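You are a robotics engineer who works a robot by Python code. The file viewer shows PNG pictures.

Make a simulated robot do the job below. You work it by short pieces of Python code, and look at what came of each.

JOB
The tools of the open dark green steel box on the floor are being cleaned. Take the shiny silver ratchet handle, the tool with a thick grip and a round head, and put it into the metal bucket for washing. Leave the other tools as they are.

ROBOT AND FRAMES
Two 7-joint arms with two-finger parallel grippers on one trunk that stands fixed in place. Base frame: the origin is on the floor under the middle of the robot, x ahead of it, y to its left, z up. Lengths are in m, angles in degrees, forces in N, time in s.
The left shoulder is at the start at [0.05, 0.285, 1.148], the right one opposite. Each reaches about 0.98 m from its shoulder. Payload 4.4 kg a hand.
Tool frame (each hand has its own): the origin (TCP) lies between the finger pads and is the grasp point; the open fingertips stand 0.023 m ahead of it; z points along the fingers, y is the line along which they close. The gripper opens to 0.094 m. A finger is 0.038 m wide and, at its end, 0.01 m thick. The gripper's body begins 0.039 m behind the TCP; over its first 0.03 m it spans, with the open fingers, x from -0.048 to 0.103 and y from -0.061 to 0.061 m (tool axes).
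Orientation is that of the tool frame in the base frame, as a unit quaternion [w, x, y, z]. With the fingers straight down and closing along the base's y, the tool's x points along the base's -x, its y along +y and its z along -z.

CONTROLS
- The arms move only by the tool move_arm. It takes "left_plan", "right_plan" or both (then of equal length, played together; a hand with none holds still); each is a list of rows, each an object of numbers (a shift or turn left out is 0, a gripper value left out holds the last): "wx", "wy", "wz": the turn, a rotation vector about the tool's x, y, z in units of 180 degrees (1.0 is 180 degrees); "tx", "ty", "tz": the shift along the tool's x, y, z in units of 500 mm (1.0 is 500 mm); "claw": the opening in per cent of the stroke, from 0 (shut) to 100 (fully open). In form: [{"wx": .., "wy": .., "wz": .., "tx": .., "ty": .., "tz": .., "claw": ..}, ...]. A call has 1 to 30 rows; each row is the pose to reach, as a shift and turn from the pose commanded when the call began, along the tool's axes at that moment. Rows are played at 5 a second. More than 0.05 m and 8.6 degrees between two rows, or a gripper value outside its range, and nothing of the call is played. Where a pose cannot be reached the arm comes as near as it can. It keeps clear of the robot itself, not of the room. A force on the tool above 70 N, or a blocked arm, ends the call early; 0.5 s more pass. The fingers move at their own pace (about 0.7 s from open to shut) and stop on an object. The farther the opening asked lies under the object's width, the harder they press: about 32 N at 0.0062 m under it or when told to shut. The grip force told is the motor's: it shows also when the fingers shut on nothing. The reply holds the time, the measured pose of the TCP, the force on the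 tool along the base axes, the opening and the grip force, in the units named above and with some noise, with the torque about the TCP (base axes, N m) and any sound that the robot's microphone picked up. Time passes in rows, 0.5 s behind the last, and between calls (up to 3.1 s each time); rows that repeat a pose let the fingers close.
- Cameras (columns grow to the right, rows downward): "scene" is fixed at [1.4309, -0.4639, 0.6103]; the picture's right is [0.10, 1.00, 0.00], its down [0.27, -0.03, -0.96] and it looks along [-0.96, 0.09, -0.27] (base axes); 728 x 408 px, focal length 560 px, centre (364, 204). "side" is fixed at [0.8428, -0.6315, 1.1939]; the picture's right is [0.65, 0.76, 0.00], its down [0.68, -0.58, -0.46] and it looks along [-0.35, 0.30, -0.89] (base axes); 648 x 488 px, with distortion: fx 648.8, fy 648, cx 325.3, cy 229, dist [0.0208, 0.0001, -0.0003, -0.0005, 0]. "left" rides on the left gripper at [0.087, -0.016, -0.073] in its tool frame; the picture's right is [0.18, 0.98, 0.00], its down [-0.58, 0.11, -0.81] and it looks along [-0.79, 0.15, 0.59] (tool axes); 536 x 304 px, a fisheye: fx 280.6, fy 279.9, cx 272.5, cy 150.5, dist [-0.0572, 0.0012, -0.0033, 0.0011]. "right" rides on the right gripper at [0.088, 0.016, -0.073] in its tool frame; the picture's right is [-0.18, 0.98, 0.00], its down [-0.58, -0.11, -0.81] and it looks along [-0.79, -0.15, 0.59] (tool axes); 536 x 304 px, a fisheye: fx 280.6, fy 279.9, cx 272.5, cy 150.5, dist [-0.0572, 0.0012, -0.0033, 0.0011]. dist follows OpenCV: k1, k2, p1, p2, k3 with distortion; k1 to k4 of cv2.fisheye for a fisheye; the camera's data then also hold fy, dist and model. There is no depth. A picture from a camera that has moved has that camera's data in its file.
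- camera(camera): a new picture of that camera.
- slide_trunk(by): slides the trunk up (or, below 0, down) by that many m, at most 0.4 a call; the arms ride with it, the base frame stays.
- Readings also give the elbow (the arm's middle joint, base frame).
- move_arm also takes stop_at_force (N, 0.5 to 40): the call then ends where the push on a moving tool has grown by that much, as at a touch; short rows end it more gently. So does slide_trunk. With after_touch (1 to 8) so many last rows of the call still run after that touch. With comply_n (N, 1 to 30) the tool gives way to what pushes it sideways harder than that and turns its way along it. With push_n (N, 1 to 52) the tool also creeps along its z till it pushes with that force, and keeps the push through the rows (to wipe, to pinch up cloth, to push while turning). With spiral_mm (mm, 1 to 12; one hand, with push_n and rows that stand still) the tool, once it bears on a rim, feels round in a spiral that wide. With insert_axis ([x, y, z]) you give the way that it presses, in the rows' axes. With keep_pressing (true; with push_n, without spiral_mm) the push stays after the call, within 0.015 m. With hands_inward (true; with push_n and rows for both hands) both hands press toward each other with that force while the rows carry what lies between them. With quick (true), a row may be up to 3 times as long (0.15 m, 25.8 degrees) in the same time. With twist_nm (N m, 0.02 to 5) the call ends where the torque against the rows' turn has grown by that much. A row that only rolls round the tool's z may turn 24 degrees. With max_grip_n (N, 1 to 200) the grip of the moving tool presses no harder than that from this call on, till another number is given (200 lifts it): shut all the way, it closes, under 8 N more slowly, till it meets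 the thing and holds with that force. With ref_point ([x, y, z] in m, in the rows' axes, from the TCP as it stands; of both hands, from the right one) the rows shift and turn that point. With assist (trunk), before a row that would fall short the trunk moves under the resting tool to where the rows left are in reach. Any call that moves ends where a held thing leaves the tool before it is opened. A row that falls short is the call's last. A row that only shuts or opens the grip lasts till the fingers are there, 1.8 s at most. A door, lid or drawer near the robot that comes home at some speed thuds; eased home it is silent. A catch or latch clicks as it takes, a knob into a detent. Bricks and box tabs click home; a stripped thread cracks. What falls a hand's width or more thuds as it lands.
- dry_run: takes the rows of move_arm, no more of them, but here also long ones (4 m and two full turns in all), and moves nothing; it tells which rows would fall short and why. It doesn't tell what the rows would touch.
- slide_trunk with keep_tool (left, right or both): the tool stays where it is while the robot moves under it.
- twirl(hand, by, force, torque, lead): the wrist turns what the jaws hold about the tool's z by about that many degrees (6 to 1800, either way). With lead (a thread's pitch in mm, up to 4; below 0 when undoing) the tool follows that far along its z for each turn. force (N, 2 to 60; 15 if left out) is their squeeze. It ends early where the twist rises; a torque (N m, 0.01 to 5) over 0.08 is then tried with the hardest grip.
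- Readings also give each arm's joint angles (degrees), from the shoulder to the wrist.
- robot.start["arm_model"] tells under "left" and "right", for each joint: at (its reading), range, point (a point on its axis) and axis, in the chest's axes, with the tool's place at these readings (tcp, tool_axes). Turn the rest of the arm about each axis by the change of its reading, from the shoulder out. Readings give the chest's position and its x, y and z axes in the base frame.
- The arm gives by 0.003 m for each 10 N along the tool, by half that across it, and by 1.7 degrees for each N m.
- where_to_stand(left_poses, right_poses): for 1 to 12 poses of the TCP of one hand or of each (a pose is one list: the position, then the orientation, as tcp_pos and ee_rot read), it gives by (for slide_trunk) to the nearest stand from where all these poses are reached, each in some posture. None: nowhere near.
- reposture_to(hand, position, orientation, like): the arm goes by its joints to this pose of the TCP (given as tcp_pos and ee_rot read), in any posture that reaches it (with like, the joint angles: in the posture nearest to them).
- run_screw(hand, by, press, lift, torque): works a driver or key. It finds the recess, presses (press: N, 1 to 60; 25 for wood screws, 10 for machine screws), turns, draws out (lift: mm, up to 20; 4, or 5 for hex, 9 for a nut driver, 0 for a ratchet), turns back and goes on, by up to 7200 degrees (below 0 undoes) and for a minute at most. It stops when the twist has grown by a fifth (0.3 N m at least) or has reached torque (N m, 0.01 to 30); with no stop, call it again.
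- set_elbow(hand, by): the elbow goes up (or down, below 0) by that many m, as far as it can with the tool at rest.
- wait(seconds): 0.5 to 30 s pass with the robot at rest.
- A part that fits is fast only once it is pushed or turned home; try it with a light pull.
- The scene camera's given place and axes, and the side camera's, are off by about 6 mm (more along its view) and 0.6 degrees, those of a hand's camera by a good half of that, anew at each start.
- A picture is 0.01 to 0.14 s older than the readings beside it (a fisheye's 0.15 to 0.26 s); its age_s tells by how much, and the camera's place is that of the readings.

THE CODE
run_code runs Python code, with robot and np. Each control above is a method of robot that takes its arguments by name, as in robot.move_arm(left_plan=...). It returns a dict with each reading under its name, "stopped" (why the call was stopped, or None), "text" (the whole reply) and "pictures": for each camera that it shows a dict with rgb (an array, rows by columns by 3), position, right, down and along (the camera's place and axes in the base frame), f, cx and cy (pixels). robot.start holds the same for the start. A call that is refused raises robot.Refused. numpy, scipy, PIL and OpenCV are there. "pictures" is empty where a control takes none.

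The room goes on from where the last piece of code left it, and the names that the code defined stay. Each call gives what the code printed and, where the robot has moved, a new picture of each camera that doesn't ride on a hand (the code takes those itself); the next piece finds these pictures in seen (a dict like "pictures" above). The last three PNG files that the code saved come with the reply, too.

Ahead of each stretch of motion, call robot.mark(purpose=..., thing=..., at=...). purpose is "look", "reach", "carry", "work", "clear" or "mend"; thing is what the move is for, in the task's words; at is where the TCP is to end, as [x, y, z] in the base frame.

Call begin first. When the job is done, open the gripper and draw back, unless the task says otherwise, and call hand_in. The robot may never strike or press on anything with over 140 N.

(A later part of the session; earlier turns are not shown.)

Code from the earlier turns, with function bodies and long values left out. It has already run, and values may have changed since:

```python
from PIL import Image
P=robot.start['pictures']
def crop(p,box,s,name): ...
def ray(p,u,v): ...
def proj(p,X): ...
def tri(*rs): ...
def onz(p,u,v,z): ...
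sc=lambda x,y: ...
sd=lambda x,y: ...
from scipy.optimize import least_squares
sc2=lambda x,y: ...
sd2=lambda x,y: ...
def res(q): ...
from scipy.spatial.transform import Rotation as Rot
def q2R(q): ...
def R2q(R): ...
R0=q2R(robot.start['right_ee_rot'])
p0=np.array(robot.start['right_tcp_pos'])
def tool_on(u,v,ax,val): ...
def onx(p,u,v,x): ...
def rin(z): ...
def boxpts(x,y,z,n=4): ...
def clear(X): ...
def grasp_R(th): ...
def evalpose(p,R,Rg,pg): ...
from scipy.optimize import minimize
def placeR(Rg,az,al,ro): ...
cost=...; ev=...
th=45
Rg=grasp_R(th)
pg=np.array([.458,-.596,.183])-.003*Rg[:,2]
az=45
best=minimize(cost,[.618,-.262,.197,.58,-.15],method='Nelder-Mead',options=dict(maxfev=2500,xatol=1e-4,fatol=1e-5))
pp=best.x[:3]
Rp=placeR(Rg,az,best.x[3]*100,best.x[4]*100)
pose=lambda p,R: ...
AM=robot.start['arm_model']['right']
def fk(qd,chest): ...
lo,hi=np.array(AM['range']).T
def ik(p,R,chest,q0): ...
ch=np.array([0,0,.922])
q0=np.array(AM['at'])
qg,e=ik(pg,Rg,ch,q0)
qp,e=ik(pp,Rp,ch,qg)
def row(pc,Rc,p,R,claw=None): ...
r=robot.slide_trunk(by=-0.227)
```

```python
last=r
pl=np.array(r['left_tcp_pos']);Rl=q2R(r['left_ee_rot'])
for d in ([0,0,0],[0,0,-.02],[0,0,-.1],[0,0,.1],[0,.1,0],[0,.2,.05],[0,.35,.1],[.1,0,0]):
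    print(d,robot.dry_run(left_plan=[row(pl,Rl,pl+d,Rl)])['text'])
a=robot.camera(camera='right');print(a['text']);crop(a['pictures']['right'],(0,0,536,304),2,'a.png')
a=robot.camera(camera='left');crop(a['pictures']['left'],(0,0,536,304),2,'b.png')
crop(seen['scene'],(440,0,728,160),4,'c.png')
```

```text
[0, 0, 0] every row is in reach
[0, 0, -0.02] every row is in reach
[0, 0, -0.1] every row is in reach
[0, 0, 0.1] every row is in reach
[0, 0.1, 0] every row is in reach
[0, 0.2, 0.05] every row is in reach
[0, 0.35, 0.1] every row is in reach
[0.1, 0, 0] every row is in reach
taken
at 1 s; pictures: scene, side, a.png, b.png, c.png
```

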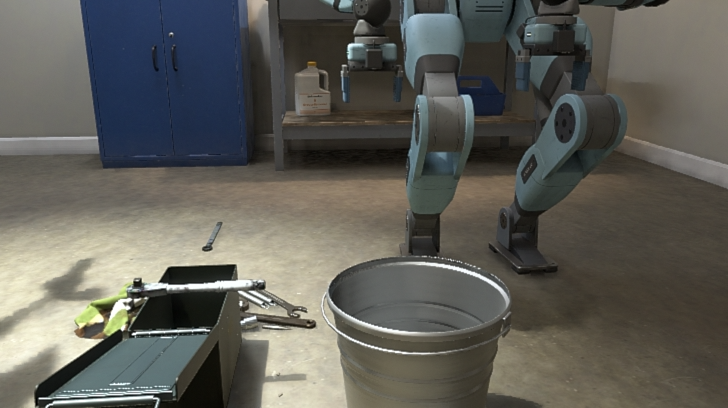

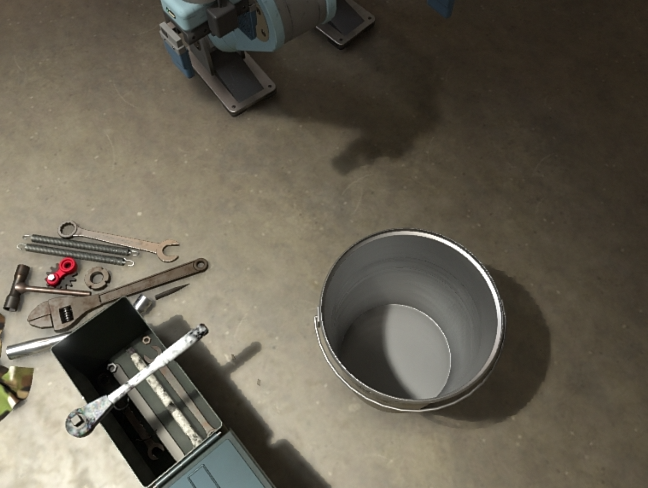

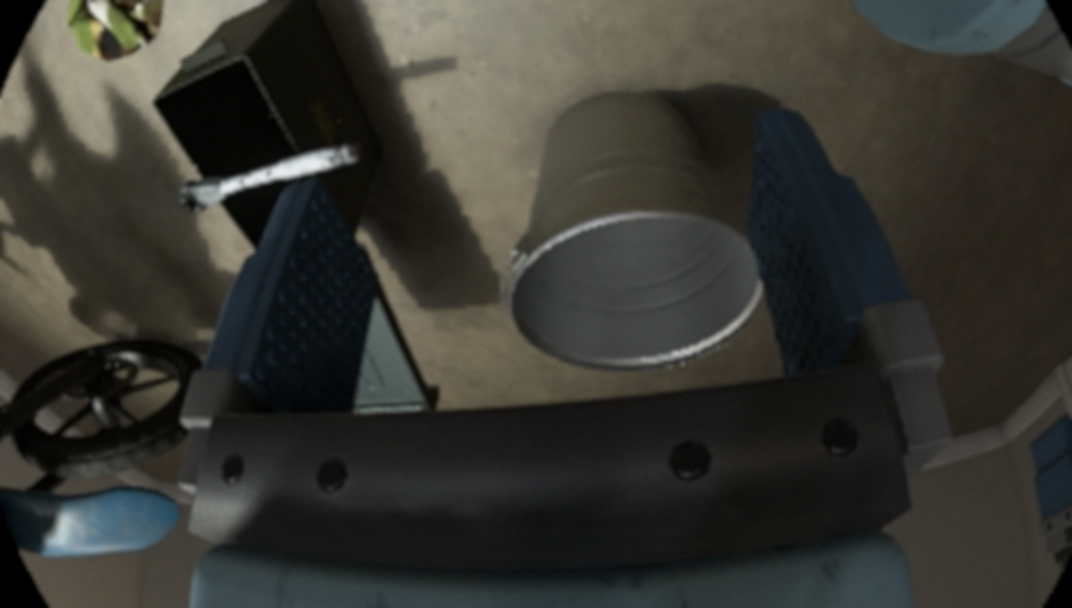

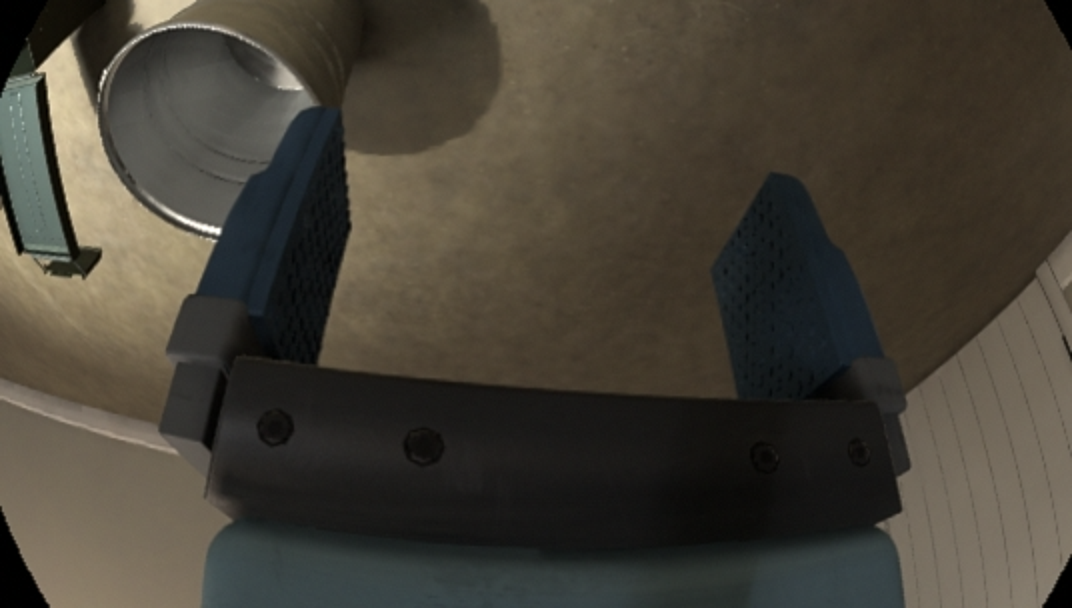

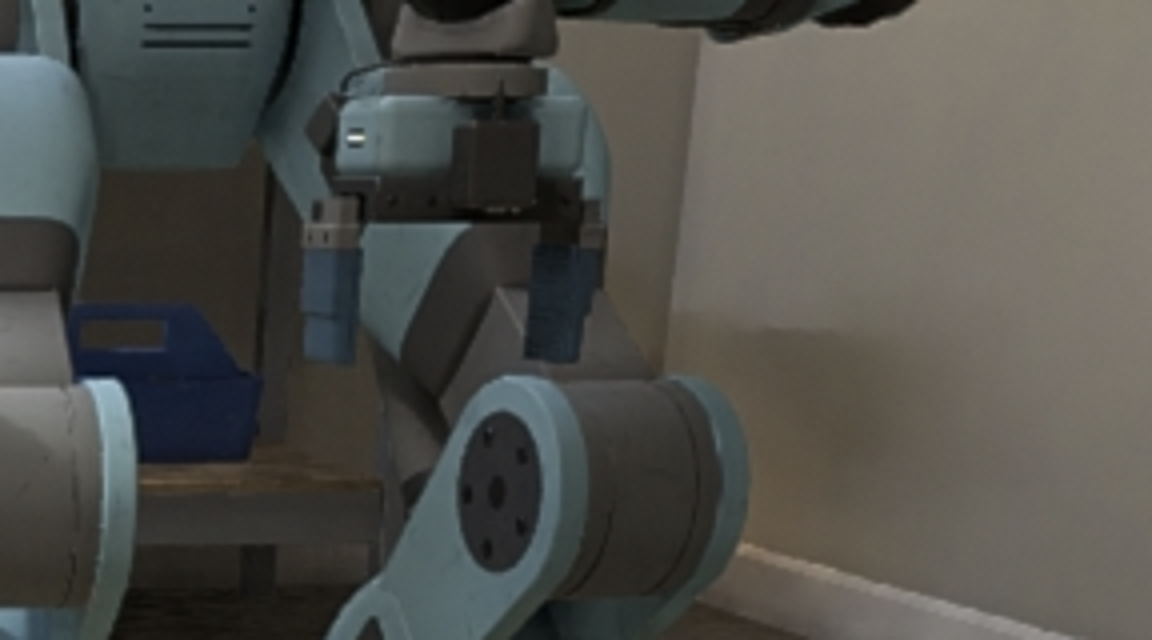

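```python
from scipy.spatial.transform import Slerp
def ease(n):
    t=np.arange(1,n+1)/n;return t*t*(3-2*t)
def line(pa,Ra,pb,Rb,n):
    sl=Slerp([0,1],Rot.from_matrix([Ra,Rb]))
    return [(pa+(pb-pa)*s,sl(s).as_matrix()) for s in ease(n)]
def steps(pa,Ra,path):
    m=[0,0]
    for p,R in path:
        m=[max(m[0],np.linalg.norm(p-pa)),max(m[1],np.degrees(Rot.from_matrix(Ra.T@R).magnitude()))];pa,Ra=p,R
    return m
pr=np.array(last['right_tcp_pos']);Rr=q2R(last['right_ee_rot'])
pre=pg+[0,.025,.085]
n=18
pathR=line(pr,Rr,pre+[0,0,.222],Rg,n);pathL=line(pl,Rl,pl+[0,.17,.17],Rl,n)
print(steps(pr,Rr,pathR),steps(pl,Rl,pathL))
rp=[row(pr,Rr,p,R) for p,R in pathR];lp=[row(pl,Rl,p,R) for p,R in pathL]
d=robot.dry_run(left_plan=lp,right_plan=rp)['text'];print(d)
if d.startswith('every'):
    robot.mark(purpose='reach',thing='silver ratchet handle',at=[float(a) for a in pg])
    last=robot.move_arm(left_plan=lp,right_plan=rp);print(last['text'])
    if not last['stopped']:
        last=robot.slide_trunk(by=last['trunk travel left (down, up)'][0]+.001);print(last['text'])
a=robot.camera(camera='right');h1=a['pictures']['right'];crop(h1,(0,0,536,304),2,'a.png')
```

```text
[np.float64(0.025007409653901396), np.float64(8.168002765635176)] [np.float64(0.019952244840887923), 0]
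every row is in reach
clock: 4.6
left_tcp_pos: [0.4337, 0.1399, 0.7303]
left_ee_rot: [0.0, 0.0, 1.0, 0.0]
left_wrist_force: [-0.3, -0.3, 0.9]
left_wrist_torque: [-0.05, 0.0, -0.01]
left_opening: 0.0939
left_grasp_force: 0.0
left_joint angles: [18.0, 22.5, -43.3, 114.1, 30.4, -109.6, 51.2]
left_elbow: [0.185, 0.433, 0.7732]
right_tcp_pos: [0.4594, -0.5689, 0.4928]
right_ee_rot: [0.269, 0.654, -0.654, 0.269]
right_wrist_force: [0.3, 0.9, 0.0]
right_wrist_torque: [0.04, -0.02, -0.02]
right_opening: 0.0941
right_grasp_force: 0.0
right_joint angles: [27.8, 47.1, -73.1, 69.7, 18.7, -77.4, -42.4]
right_elbow: [0.1954, -0.5805, 0.8823]
left joints allow a turn about the tool's z of: [260.0, -130.0]
right joints allow a turn about the tool's z of: [260.0, -150.0]
the left forearm leant on something, up to 10 N
trunk travel left (down, up): [-0.223, 0.341]
chest position: [-0.0008, 0.0008, 1.1423]
chest axes: [[1.0, 0.0, 0.0], [0.0, 1.0, 0.0], [0.0, 0.0, 1.0]]
clock: 7.9
left_tcp_pos: [0.4313, 0.1394, 0.5085]
left_ee_rot: [0.0, 0.001, 1.0, 0.0]
left_wrist_force: [0.5, -0.3, -0.5]
left_wrist_torque: [-0.02, 0.02, 0.03]
left_opening: 0.0939
left_grasp_force: 0.1
left_joint angles: [18.1, 22.6, -43.6, 114.1, 30.6, -109.5, 51.5]
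left_elbow: [0.1849, 0.4339, 0.5546]
right_tcp_pos: [0.4593, -0.57, 0.271]
right_ee_rot: [-0.269, -0.654, 0.654, -0.269]
right_wrist_force: [0.6, 0.7, -0.6]
right_wrist_torque: [-0.01, 0.02, 0.01]
right_opening: 0.0941
right_grasp_force: 0.1
right_joint angles: [28.4, 47.3, -74.2, 69.8, 19.3, -77.2, -41.9]
right_elbow: [0.1967, -0.5818, 0.6598]
trunk travel left (down, up): [-0.001, 0.563]
chest position: [0.0001, -0.0009, 0.9211]
chest axes: [[1.0, 0.0, 0.0], [0.0, 1.0, 0.0], [0.0, 0.0, 1.0]]
at 8 s; pictures: scene, side, a.png
```

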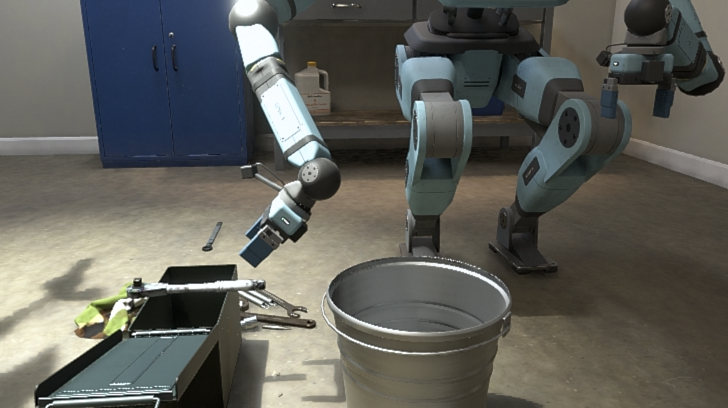

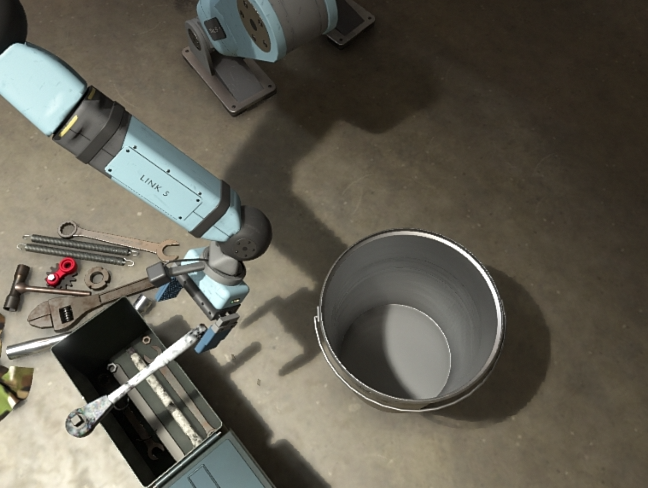

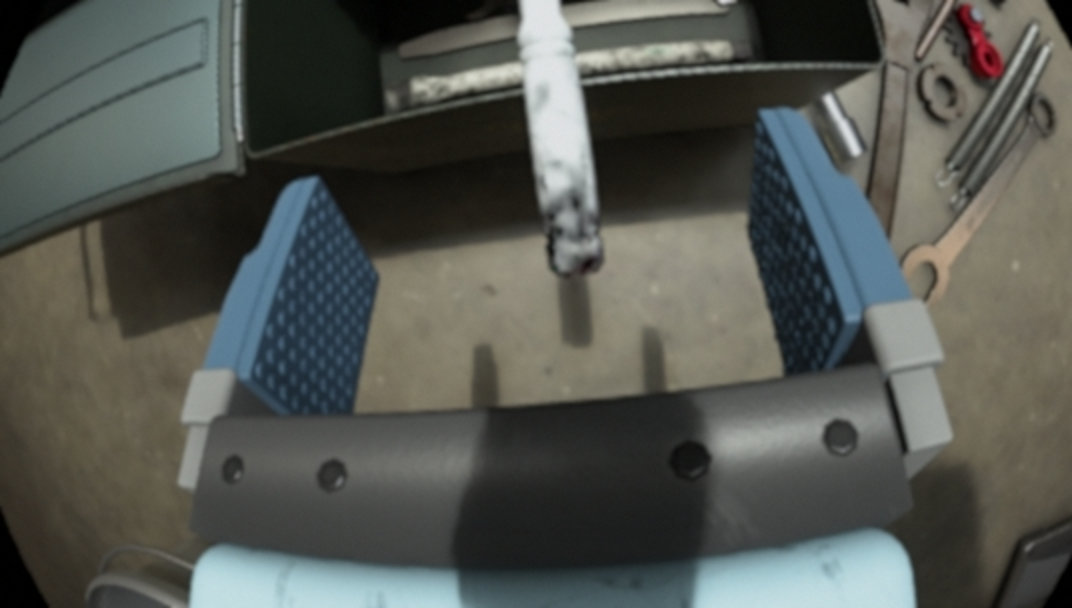

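```python
from PIL import ImageDraw
def overlay(p,box,s,name,polys):
    im=Image.fromarray(np.asarray(p['rgb']).astype(np.uint8)).crop(box)
    im=im.resize((int(im.width*s),int(im.height*s)),Image.BICUBIC);dr=ImageDraw.Draw(im)
    for X,c in polys:
        uv=(proj(p,np.array(X,float))+.5-box[:2])*s
        dr.line([tuple(u) for u in uv],fill=c,width=1)
    im.save(name)
def handpolys(r):
    p=np.array(r['right_tcp_pos']);R=q2R(r['right_ee_rot']);o=r['right_opening']/2
    out=[]
    for y in (-o,o):
        out.append((np.array([[-.019,y,-.03],[-.019,y,.023],[.019,y,.023],[.019,y,-.03],[-.019,y,-.03]])@R.T+p,'red'))
    return out
rat=[([[.457,-.812,.182],[.4575,-.65,.183],[.458,-.557,.183]],'lime'),([[x,-.6265,.172] for x in np.linspace(.32,.595,12)],'yellow')]
overlay(seen['scene'],(110,150,350,330),5,'a.png',handpolys(last)+rat)
overlay(seen['side'],(50,220,290,450),4,'b.png',handpolys(last)+rat)
overlay(h1,(100,0,460,220),3.5,'c.png',handpolys(last)+rat)
for n,a in dict(tail=(576,274),tl=(546,252),tr=(604,250),gl=(525,100),gr=(583,95),sl=(519,30),sr=(567,25)).items(): print(n,onz(h1,a[0]/2-.5,a[1]/2-.5,.183))
for n,a in dict(rim1=(510,93),rim2=(600,80),c4=(249,155),c2=(880,66)).items(): print(n,onz(h1,a[0]/2-.5,a[1]/2-.5,.172))
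```

```text
tail [ 0.4608 -0.56    0.183 ]
tl [ 0.4706 -0.5693  0.183 ]
tr [ 0.4497 -0.5675  0.183 ]
gl [ 0.4707 -0.6261  0.183 ]
gr [ 0.4495 -0.6247  0.183 ]
sl [ 0.4693 -0.6545  0.183 ]
sr [ 0.4513 -0.6533  0.183 ]
rim1 [ 0.4776 -0.6324  0.172 ]
rim2 [ 0.4426 -0.6322  0.172 ]
c4 [ 0.6033 -0.6337  0.172 ]
c2 [ 0.3219 -0.6327  0.172 ]
at 8 s; pictures: a.png, b.png, c.png
```

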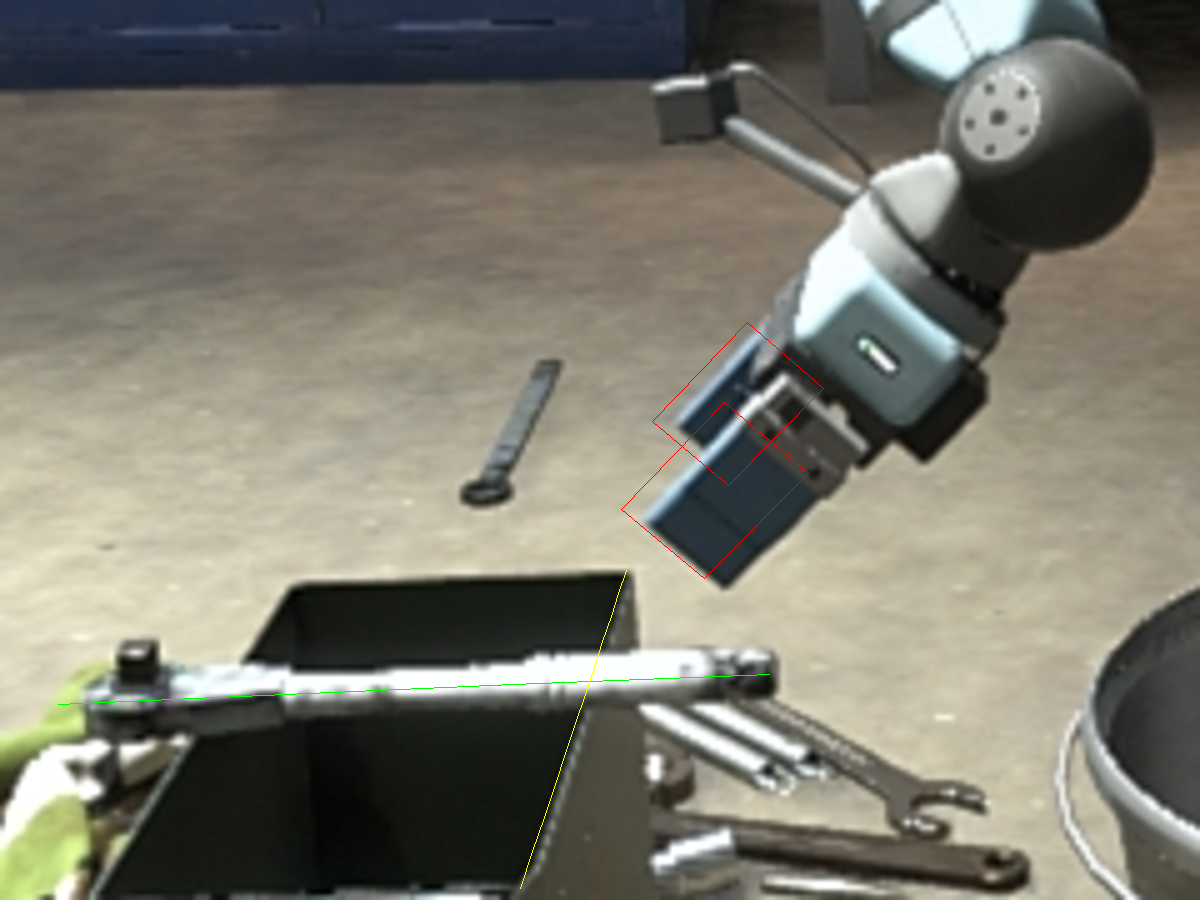

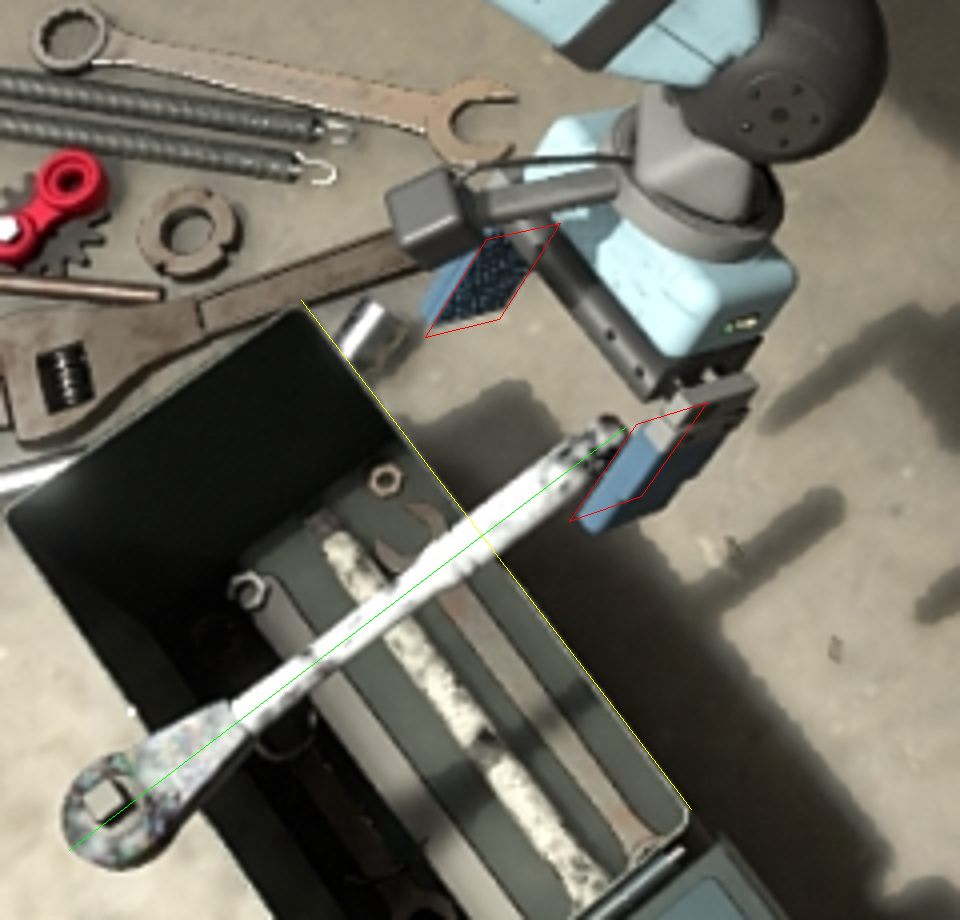

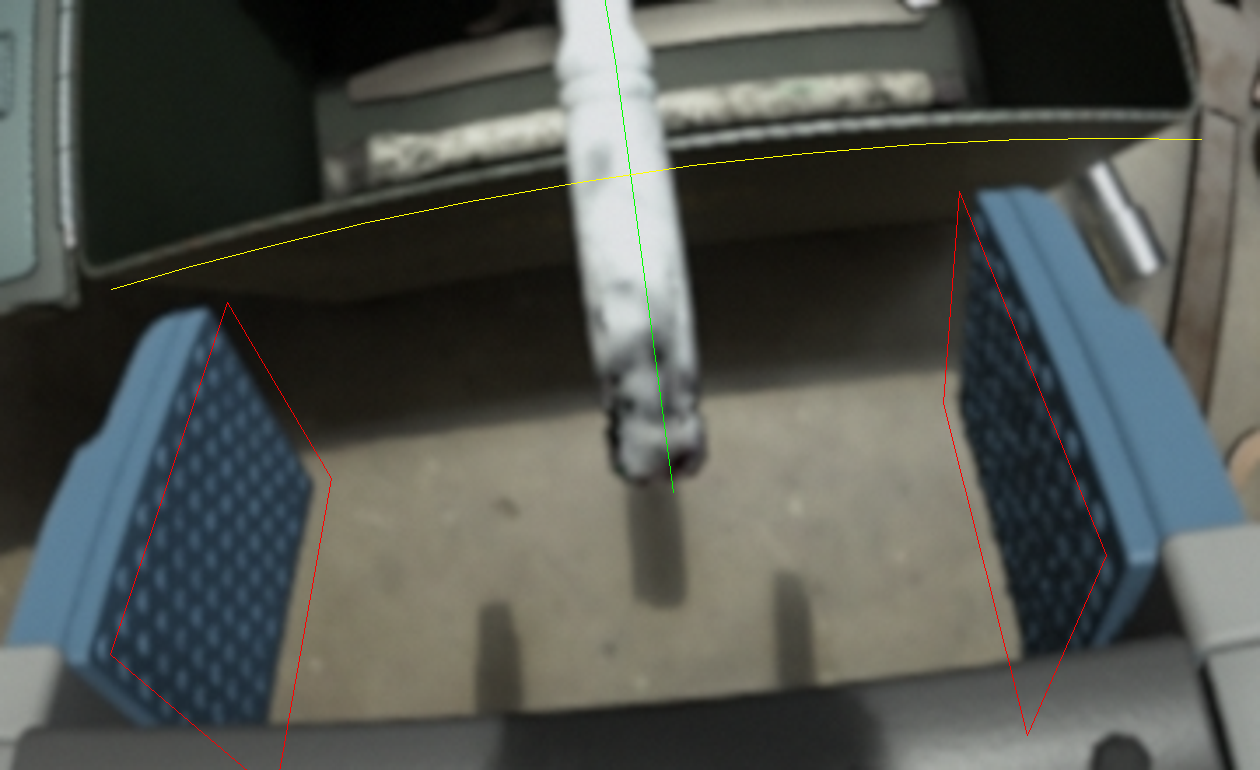

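```python
G=np.array([.460,-.603,.1845]);pg=G-.003*Rg[:,2]
pc=np.array([.4593,-.5702,.2710]);Rc=Rg.copy()
path=line(pc,Rc,pg,Rg,7)
rp=[row(pc,Rc,p,R,c) for (p,R),c in zip(path,np.linspace(92,48,7))]
robot.mark(purpose='reach',thing='silver ratchet handle',at=[float(a) for a in pg])
last=robot.move_arm(right_plan=rp);print(last['text'])
h2=robot.camera(camera='right')['pictures']['right'];crop(h2,(0,0,536,304),2,'a.png')
s=robot.camera(camera='scene')['pictures']['scene'];crop(s,(110,190,350,340),5,'b.png')
```

```text
clock: 9.6
left_tcp_pos: [0.4312, 0.1394, 0.508]
left_ee_rot: [0.0, 0.001, 1.0, 0.0]
left_wrist_force: [0.1, 0.4, 0.0]
left_wrist_torque: [-0.06, -0.01, 0.0]
left_opening: 0.0939
left_grasp_force: 0.0
left_joint angles: [18.1, 22.6, -43.6, 114.1, 30.6, -109.5, 51.5]
left_elbow: [0.1849, 0.4339, 0.5546]
right_tcp_pos: [0.4593, -0.599, 0.1866]
right_ee_rot: [0.27, 0.655, -0.653, 0.269]
right_wrist_force: [-0.3, -0.4, 0.3]
right_wrist_torque: [0.03, 0.0, 0.0]
right_opening: 0.0449
right_grasp_force: 0.1
right_joint angles: [27.4, 36.9, -74.6, 46.1, 17.3, -63.4, -43.9]
right_elbow: [0.2204, -0.5207, 0.6166]
right joints allow a turn about the tool's z of: [240.0, -140.0]
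trunk travel left (down, up): [-0.001, 0.563]
chest position: [0.0001, -0.0009, 0.9211]
chest axes: [[1.0, 0.0, 0.0], [0.0, 1.0, 0.0], [0.0, 0.0, 1.0]]
at 10 s; pictures: scene, side, a.png, b.png
```

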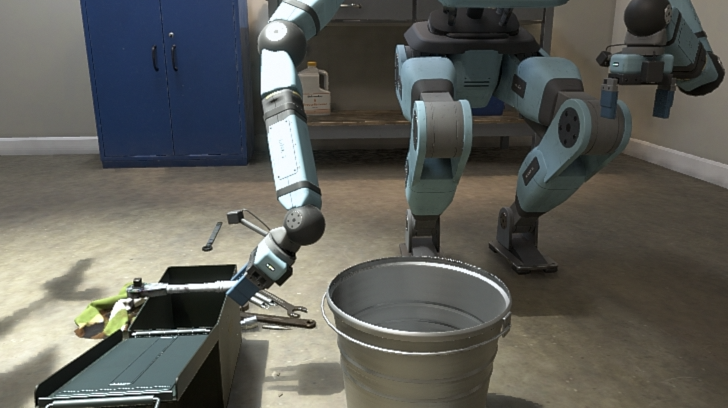

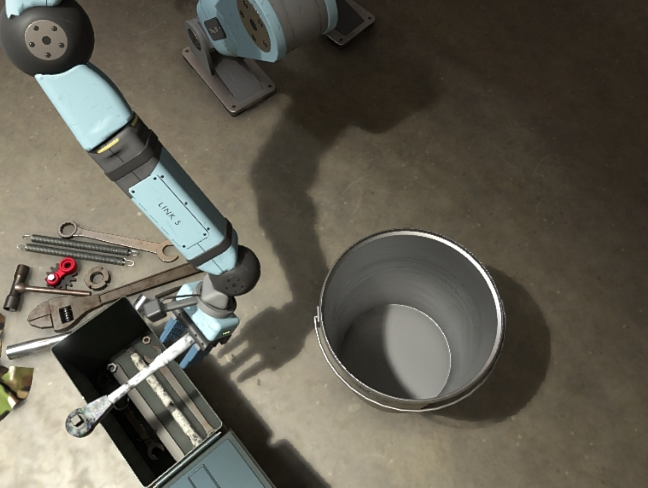

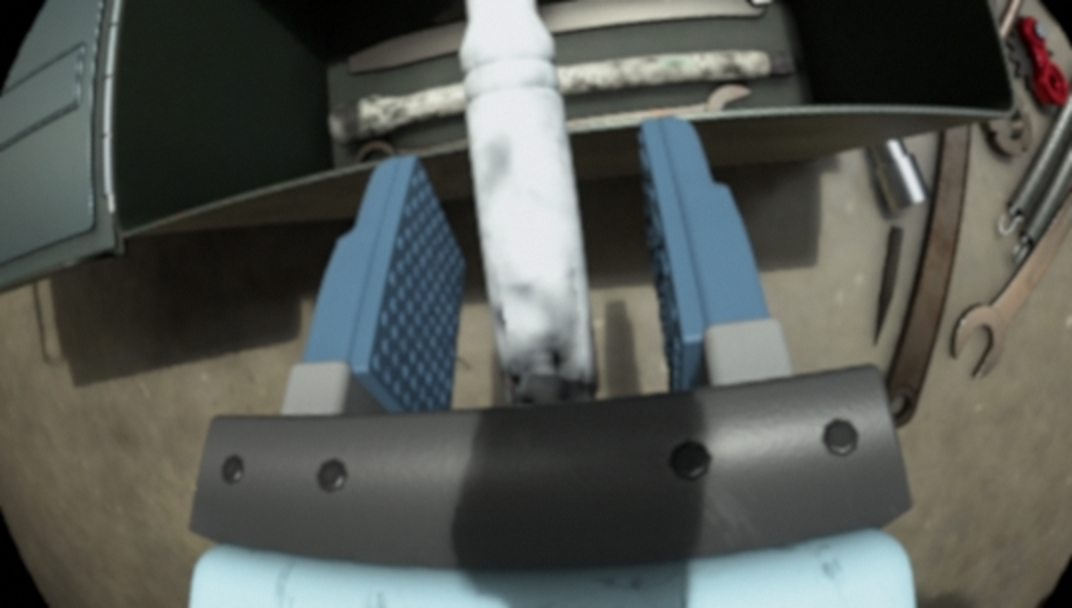

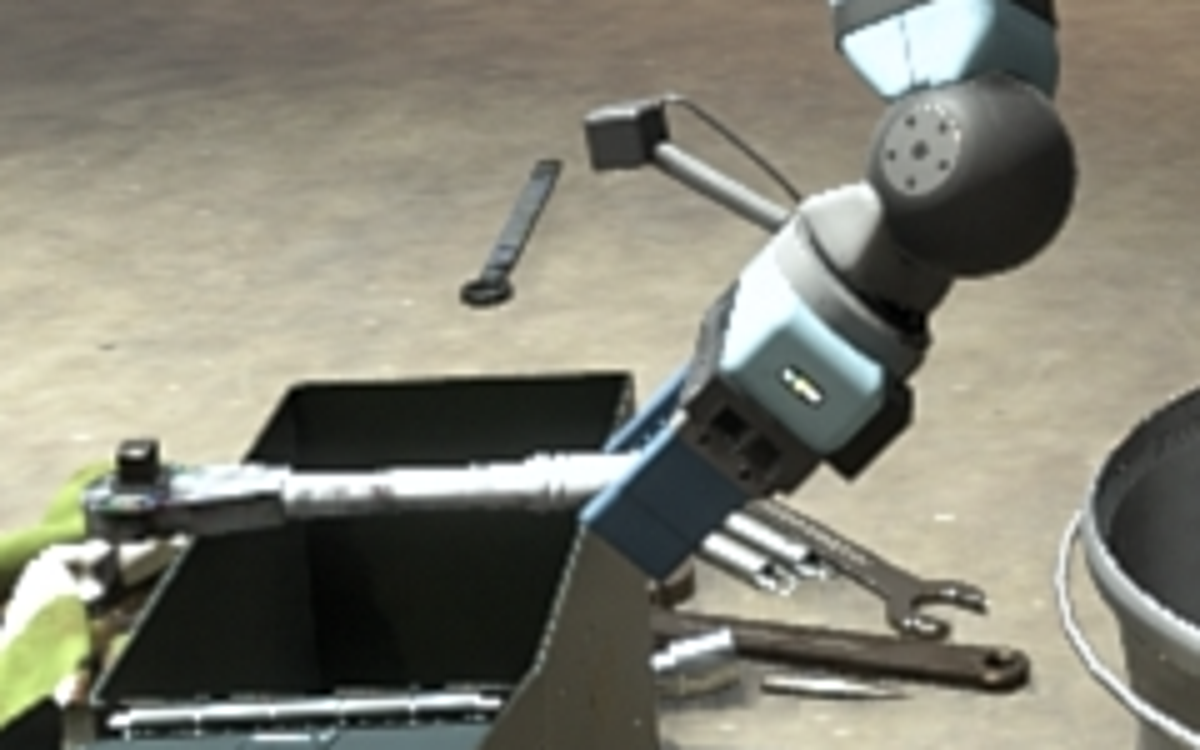

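```python
last=robot.move_arm(right_plan=[dict(claw=0)]);print(last['text'])
pc=pg.copy();Rc=Rg.copy()
if .012<last['right_opening']<.026 and not last['stopped']:
    p1=pg+[0,0,.03]
    robot.mark(purpose='carry',thing='silver ratchet handle',at=[float(a) for a in pp])
    last=robot.move_arm(right_plan=[row(pc,Rc,p,R) for p,R in line(pc,Rc,p1,Rg,4)]);print(last['text']);pc=p1
h3=robot.camera(camera='right')['pictures']['right'];crop(h3,(0,0,536,304),2,'a.png')
s=robot.camera(camera='scene')['pictures']['scene'];crop(s,(110,190,350,340),5,'b.png')
```

```text
clock: 10.3
left_tcp_pos: [0.4317, 0.1404, 0.5075]
left_ee_rot: [0.0, 0.001, 1.0, 0.0]
left_wrist_force: [-0.4, 0.1, -1.2]
left_mean force: [-0.05, -0.08, 0.01]
left_wrist_torque: [0.03, 0.0, 0.0]
left_opening: 0.0939
left_grasp_force: 0.0
left_joint angles: [18.1, 22.6, -43.6, 114.1, 30.6, -109.5, 51.5]
left_elbow: [0.1849, 0.4339, 0.5546]
right_tcp_pos: [0.4595, -0.6005, 0.1853]
right_ee_rot: [0.272, 0.654, -0.653, 0.268]
right_wrist_force: [0.0, -0.6, -0.4]
right_mean force: [-0.27, -0.21, 0.07]
right_wrist_torque: [-0.06, 0.02, -0.01]
right_opening: 0.0198
right_grasp_force: 32.3
right_joint angles: [27.4, 36.9, -74.6, 46.1, 17.3, -63.3, -44.0]
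right_elbow: [0.2133, -0.5223, 0.6143]
right joints allow a turn about the tool's z of: [240.0, -140.0]
trunk travel left (down, up): [-0.001, 0.563]
chest position: [0.0001, -0.0009, 0.9211]
chest axes: [[1.0, 0.0, 0.0], [0.0, 1.0, 0.0], [0.0, 0.0, 1.0]]
clock: 11.4
left_tcp_pos: [0.4317, 0.1404, 0.5075]
left_ee_rot: [0.0, 0.001, 1.0, 0.0]
left_wrist_force: [-0.2, 0.3, -0.3]
left_wrist_torque: [-0.04, 0.03, 0.02]
left_opening: 0.0939
left_grasp_force: 0.0
left_joint angles: [18.1, 22.6, -43.6, 114.1, 30.6, -109.5, 51.5]
left_elbow: [0.1849, 0.4339, 0.5546]
right_tcp_pos: [0.4599, -0.6013, 0.2167]
right_ee_rot: [0.27, 0.655, -0.652, 0.269]
right_wrist_force: [-0.3, -0.8, -1.4]
right_wrist_torque: [0.0, 0.0, -0.02]
right_opening: 0.0199
right_grasp_force: 31.9
right_joint angles: [27.3, 41.6, -73.9, 54.9, 17.9, -67.7, -44.0]
right_elbow: [0.2043, -0.5506, 0.6331]
right joints allow a turn about the tool's z of: [250.0, -140.0]
trunk travel left (down, up): [-0.001, 0.563]
chest position: [0.0001, -0.001, 0.9211]
chest axes: [[1.0, 0.0, -0.0001], [0.0, 1.0, 0.0002], [0.0001, -0.0002, 1.0]]
at 11 s; pictures: scene, side, a.png, b.png
```

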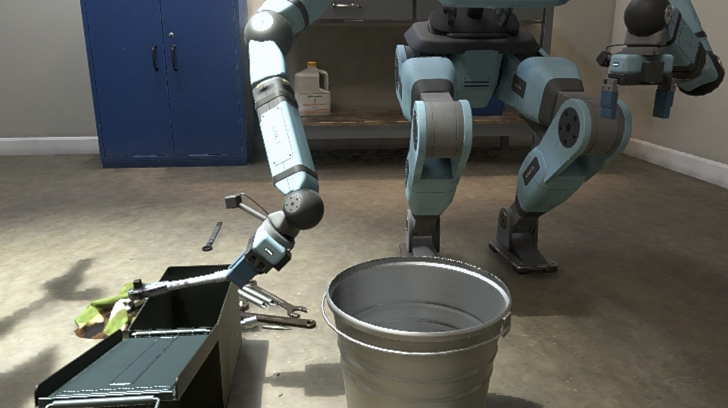

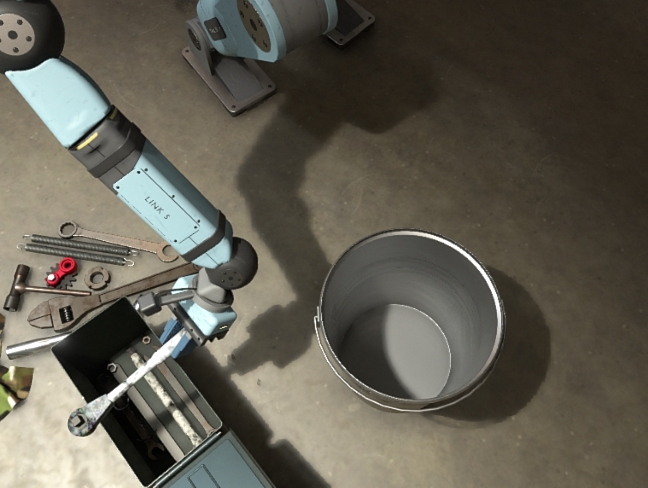

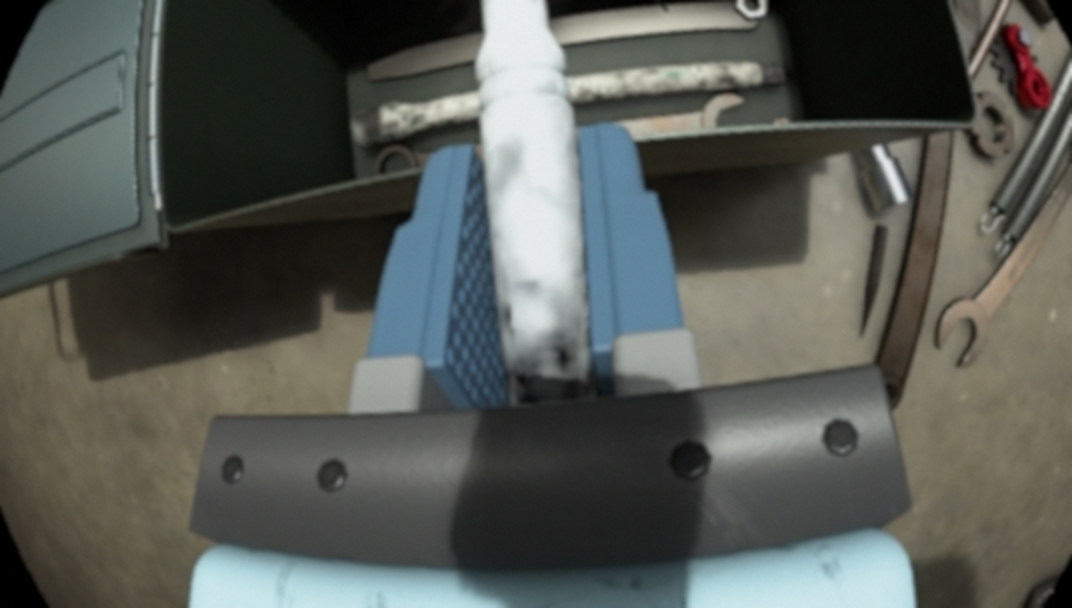

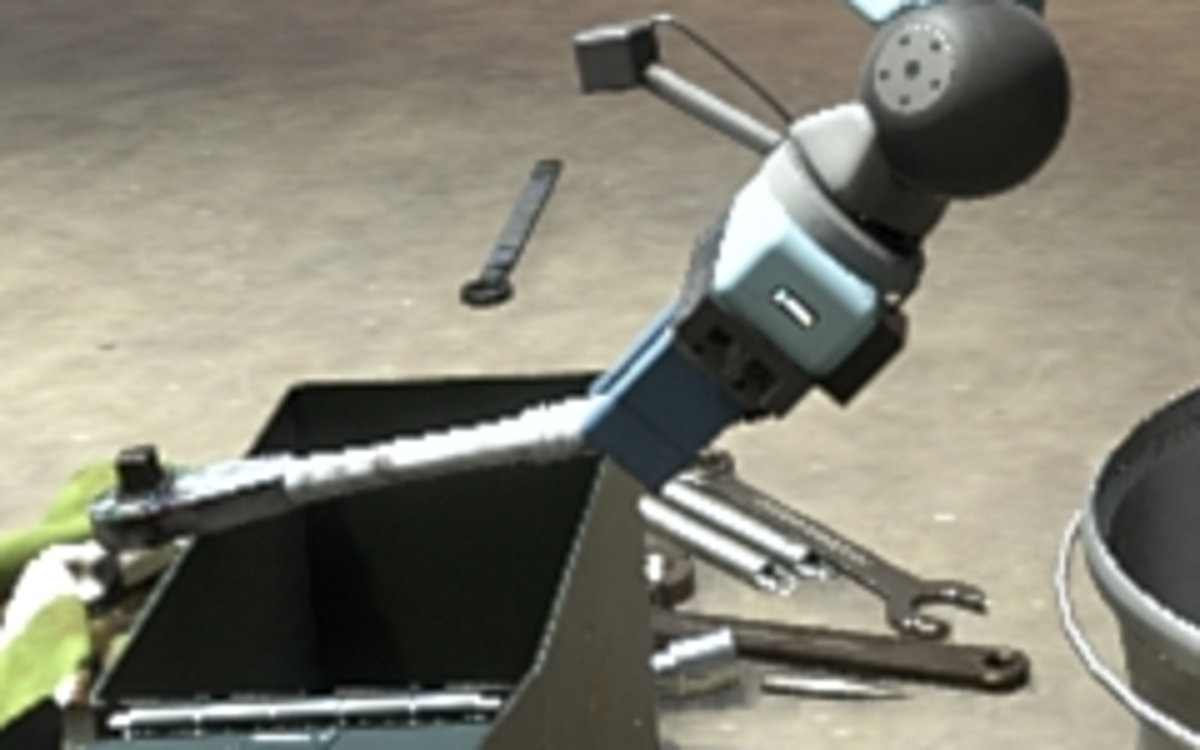

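```python
a=robot.camera(camera='side');print(a.keys())
sdn=a['pictures']['side']
w=robot.wait(seconds=0.5);print(w['right_mean force'],w['right_wrist_torque'],w['right_opening'],w['right_tcp_pos'])
def pair(pa,pb,box,s,name,vert=False):
    ims=[Image.fromarray(np.asarray(p['rgb']).astype(np.uint8)).crop(box) for p in (pa,pb)]
    ims=[np.asarray(i.resize((int(i.width*s),int(i.height*s)),Image.BICUBIC)) for i in ims]
    Image.fromarray(np.concatenate(ims,0 if vert else 1)).save(name)
pair(P['side'],sdn,(55,305,225,445),4,'a.png')
pair(P['scene'],s,(120,250,280,310),8,'b.png',True)
pair(h2,h3,(200,0,340,215),4,'c.png')
```

```text
dict_keys(['stopped', 'text', 'taken', 'pictures'])
[0.22, -1.5, -2.44] [0.01, 0.02, 0.06] 0.0198 [0.4598, -0.6012, 0.2163]
at 12 s; pictures: scene, side, a.png, b.png, c.png
```

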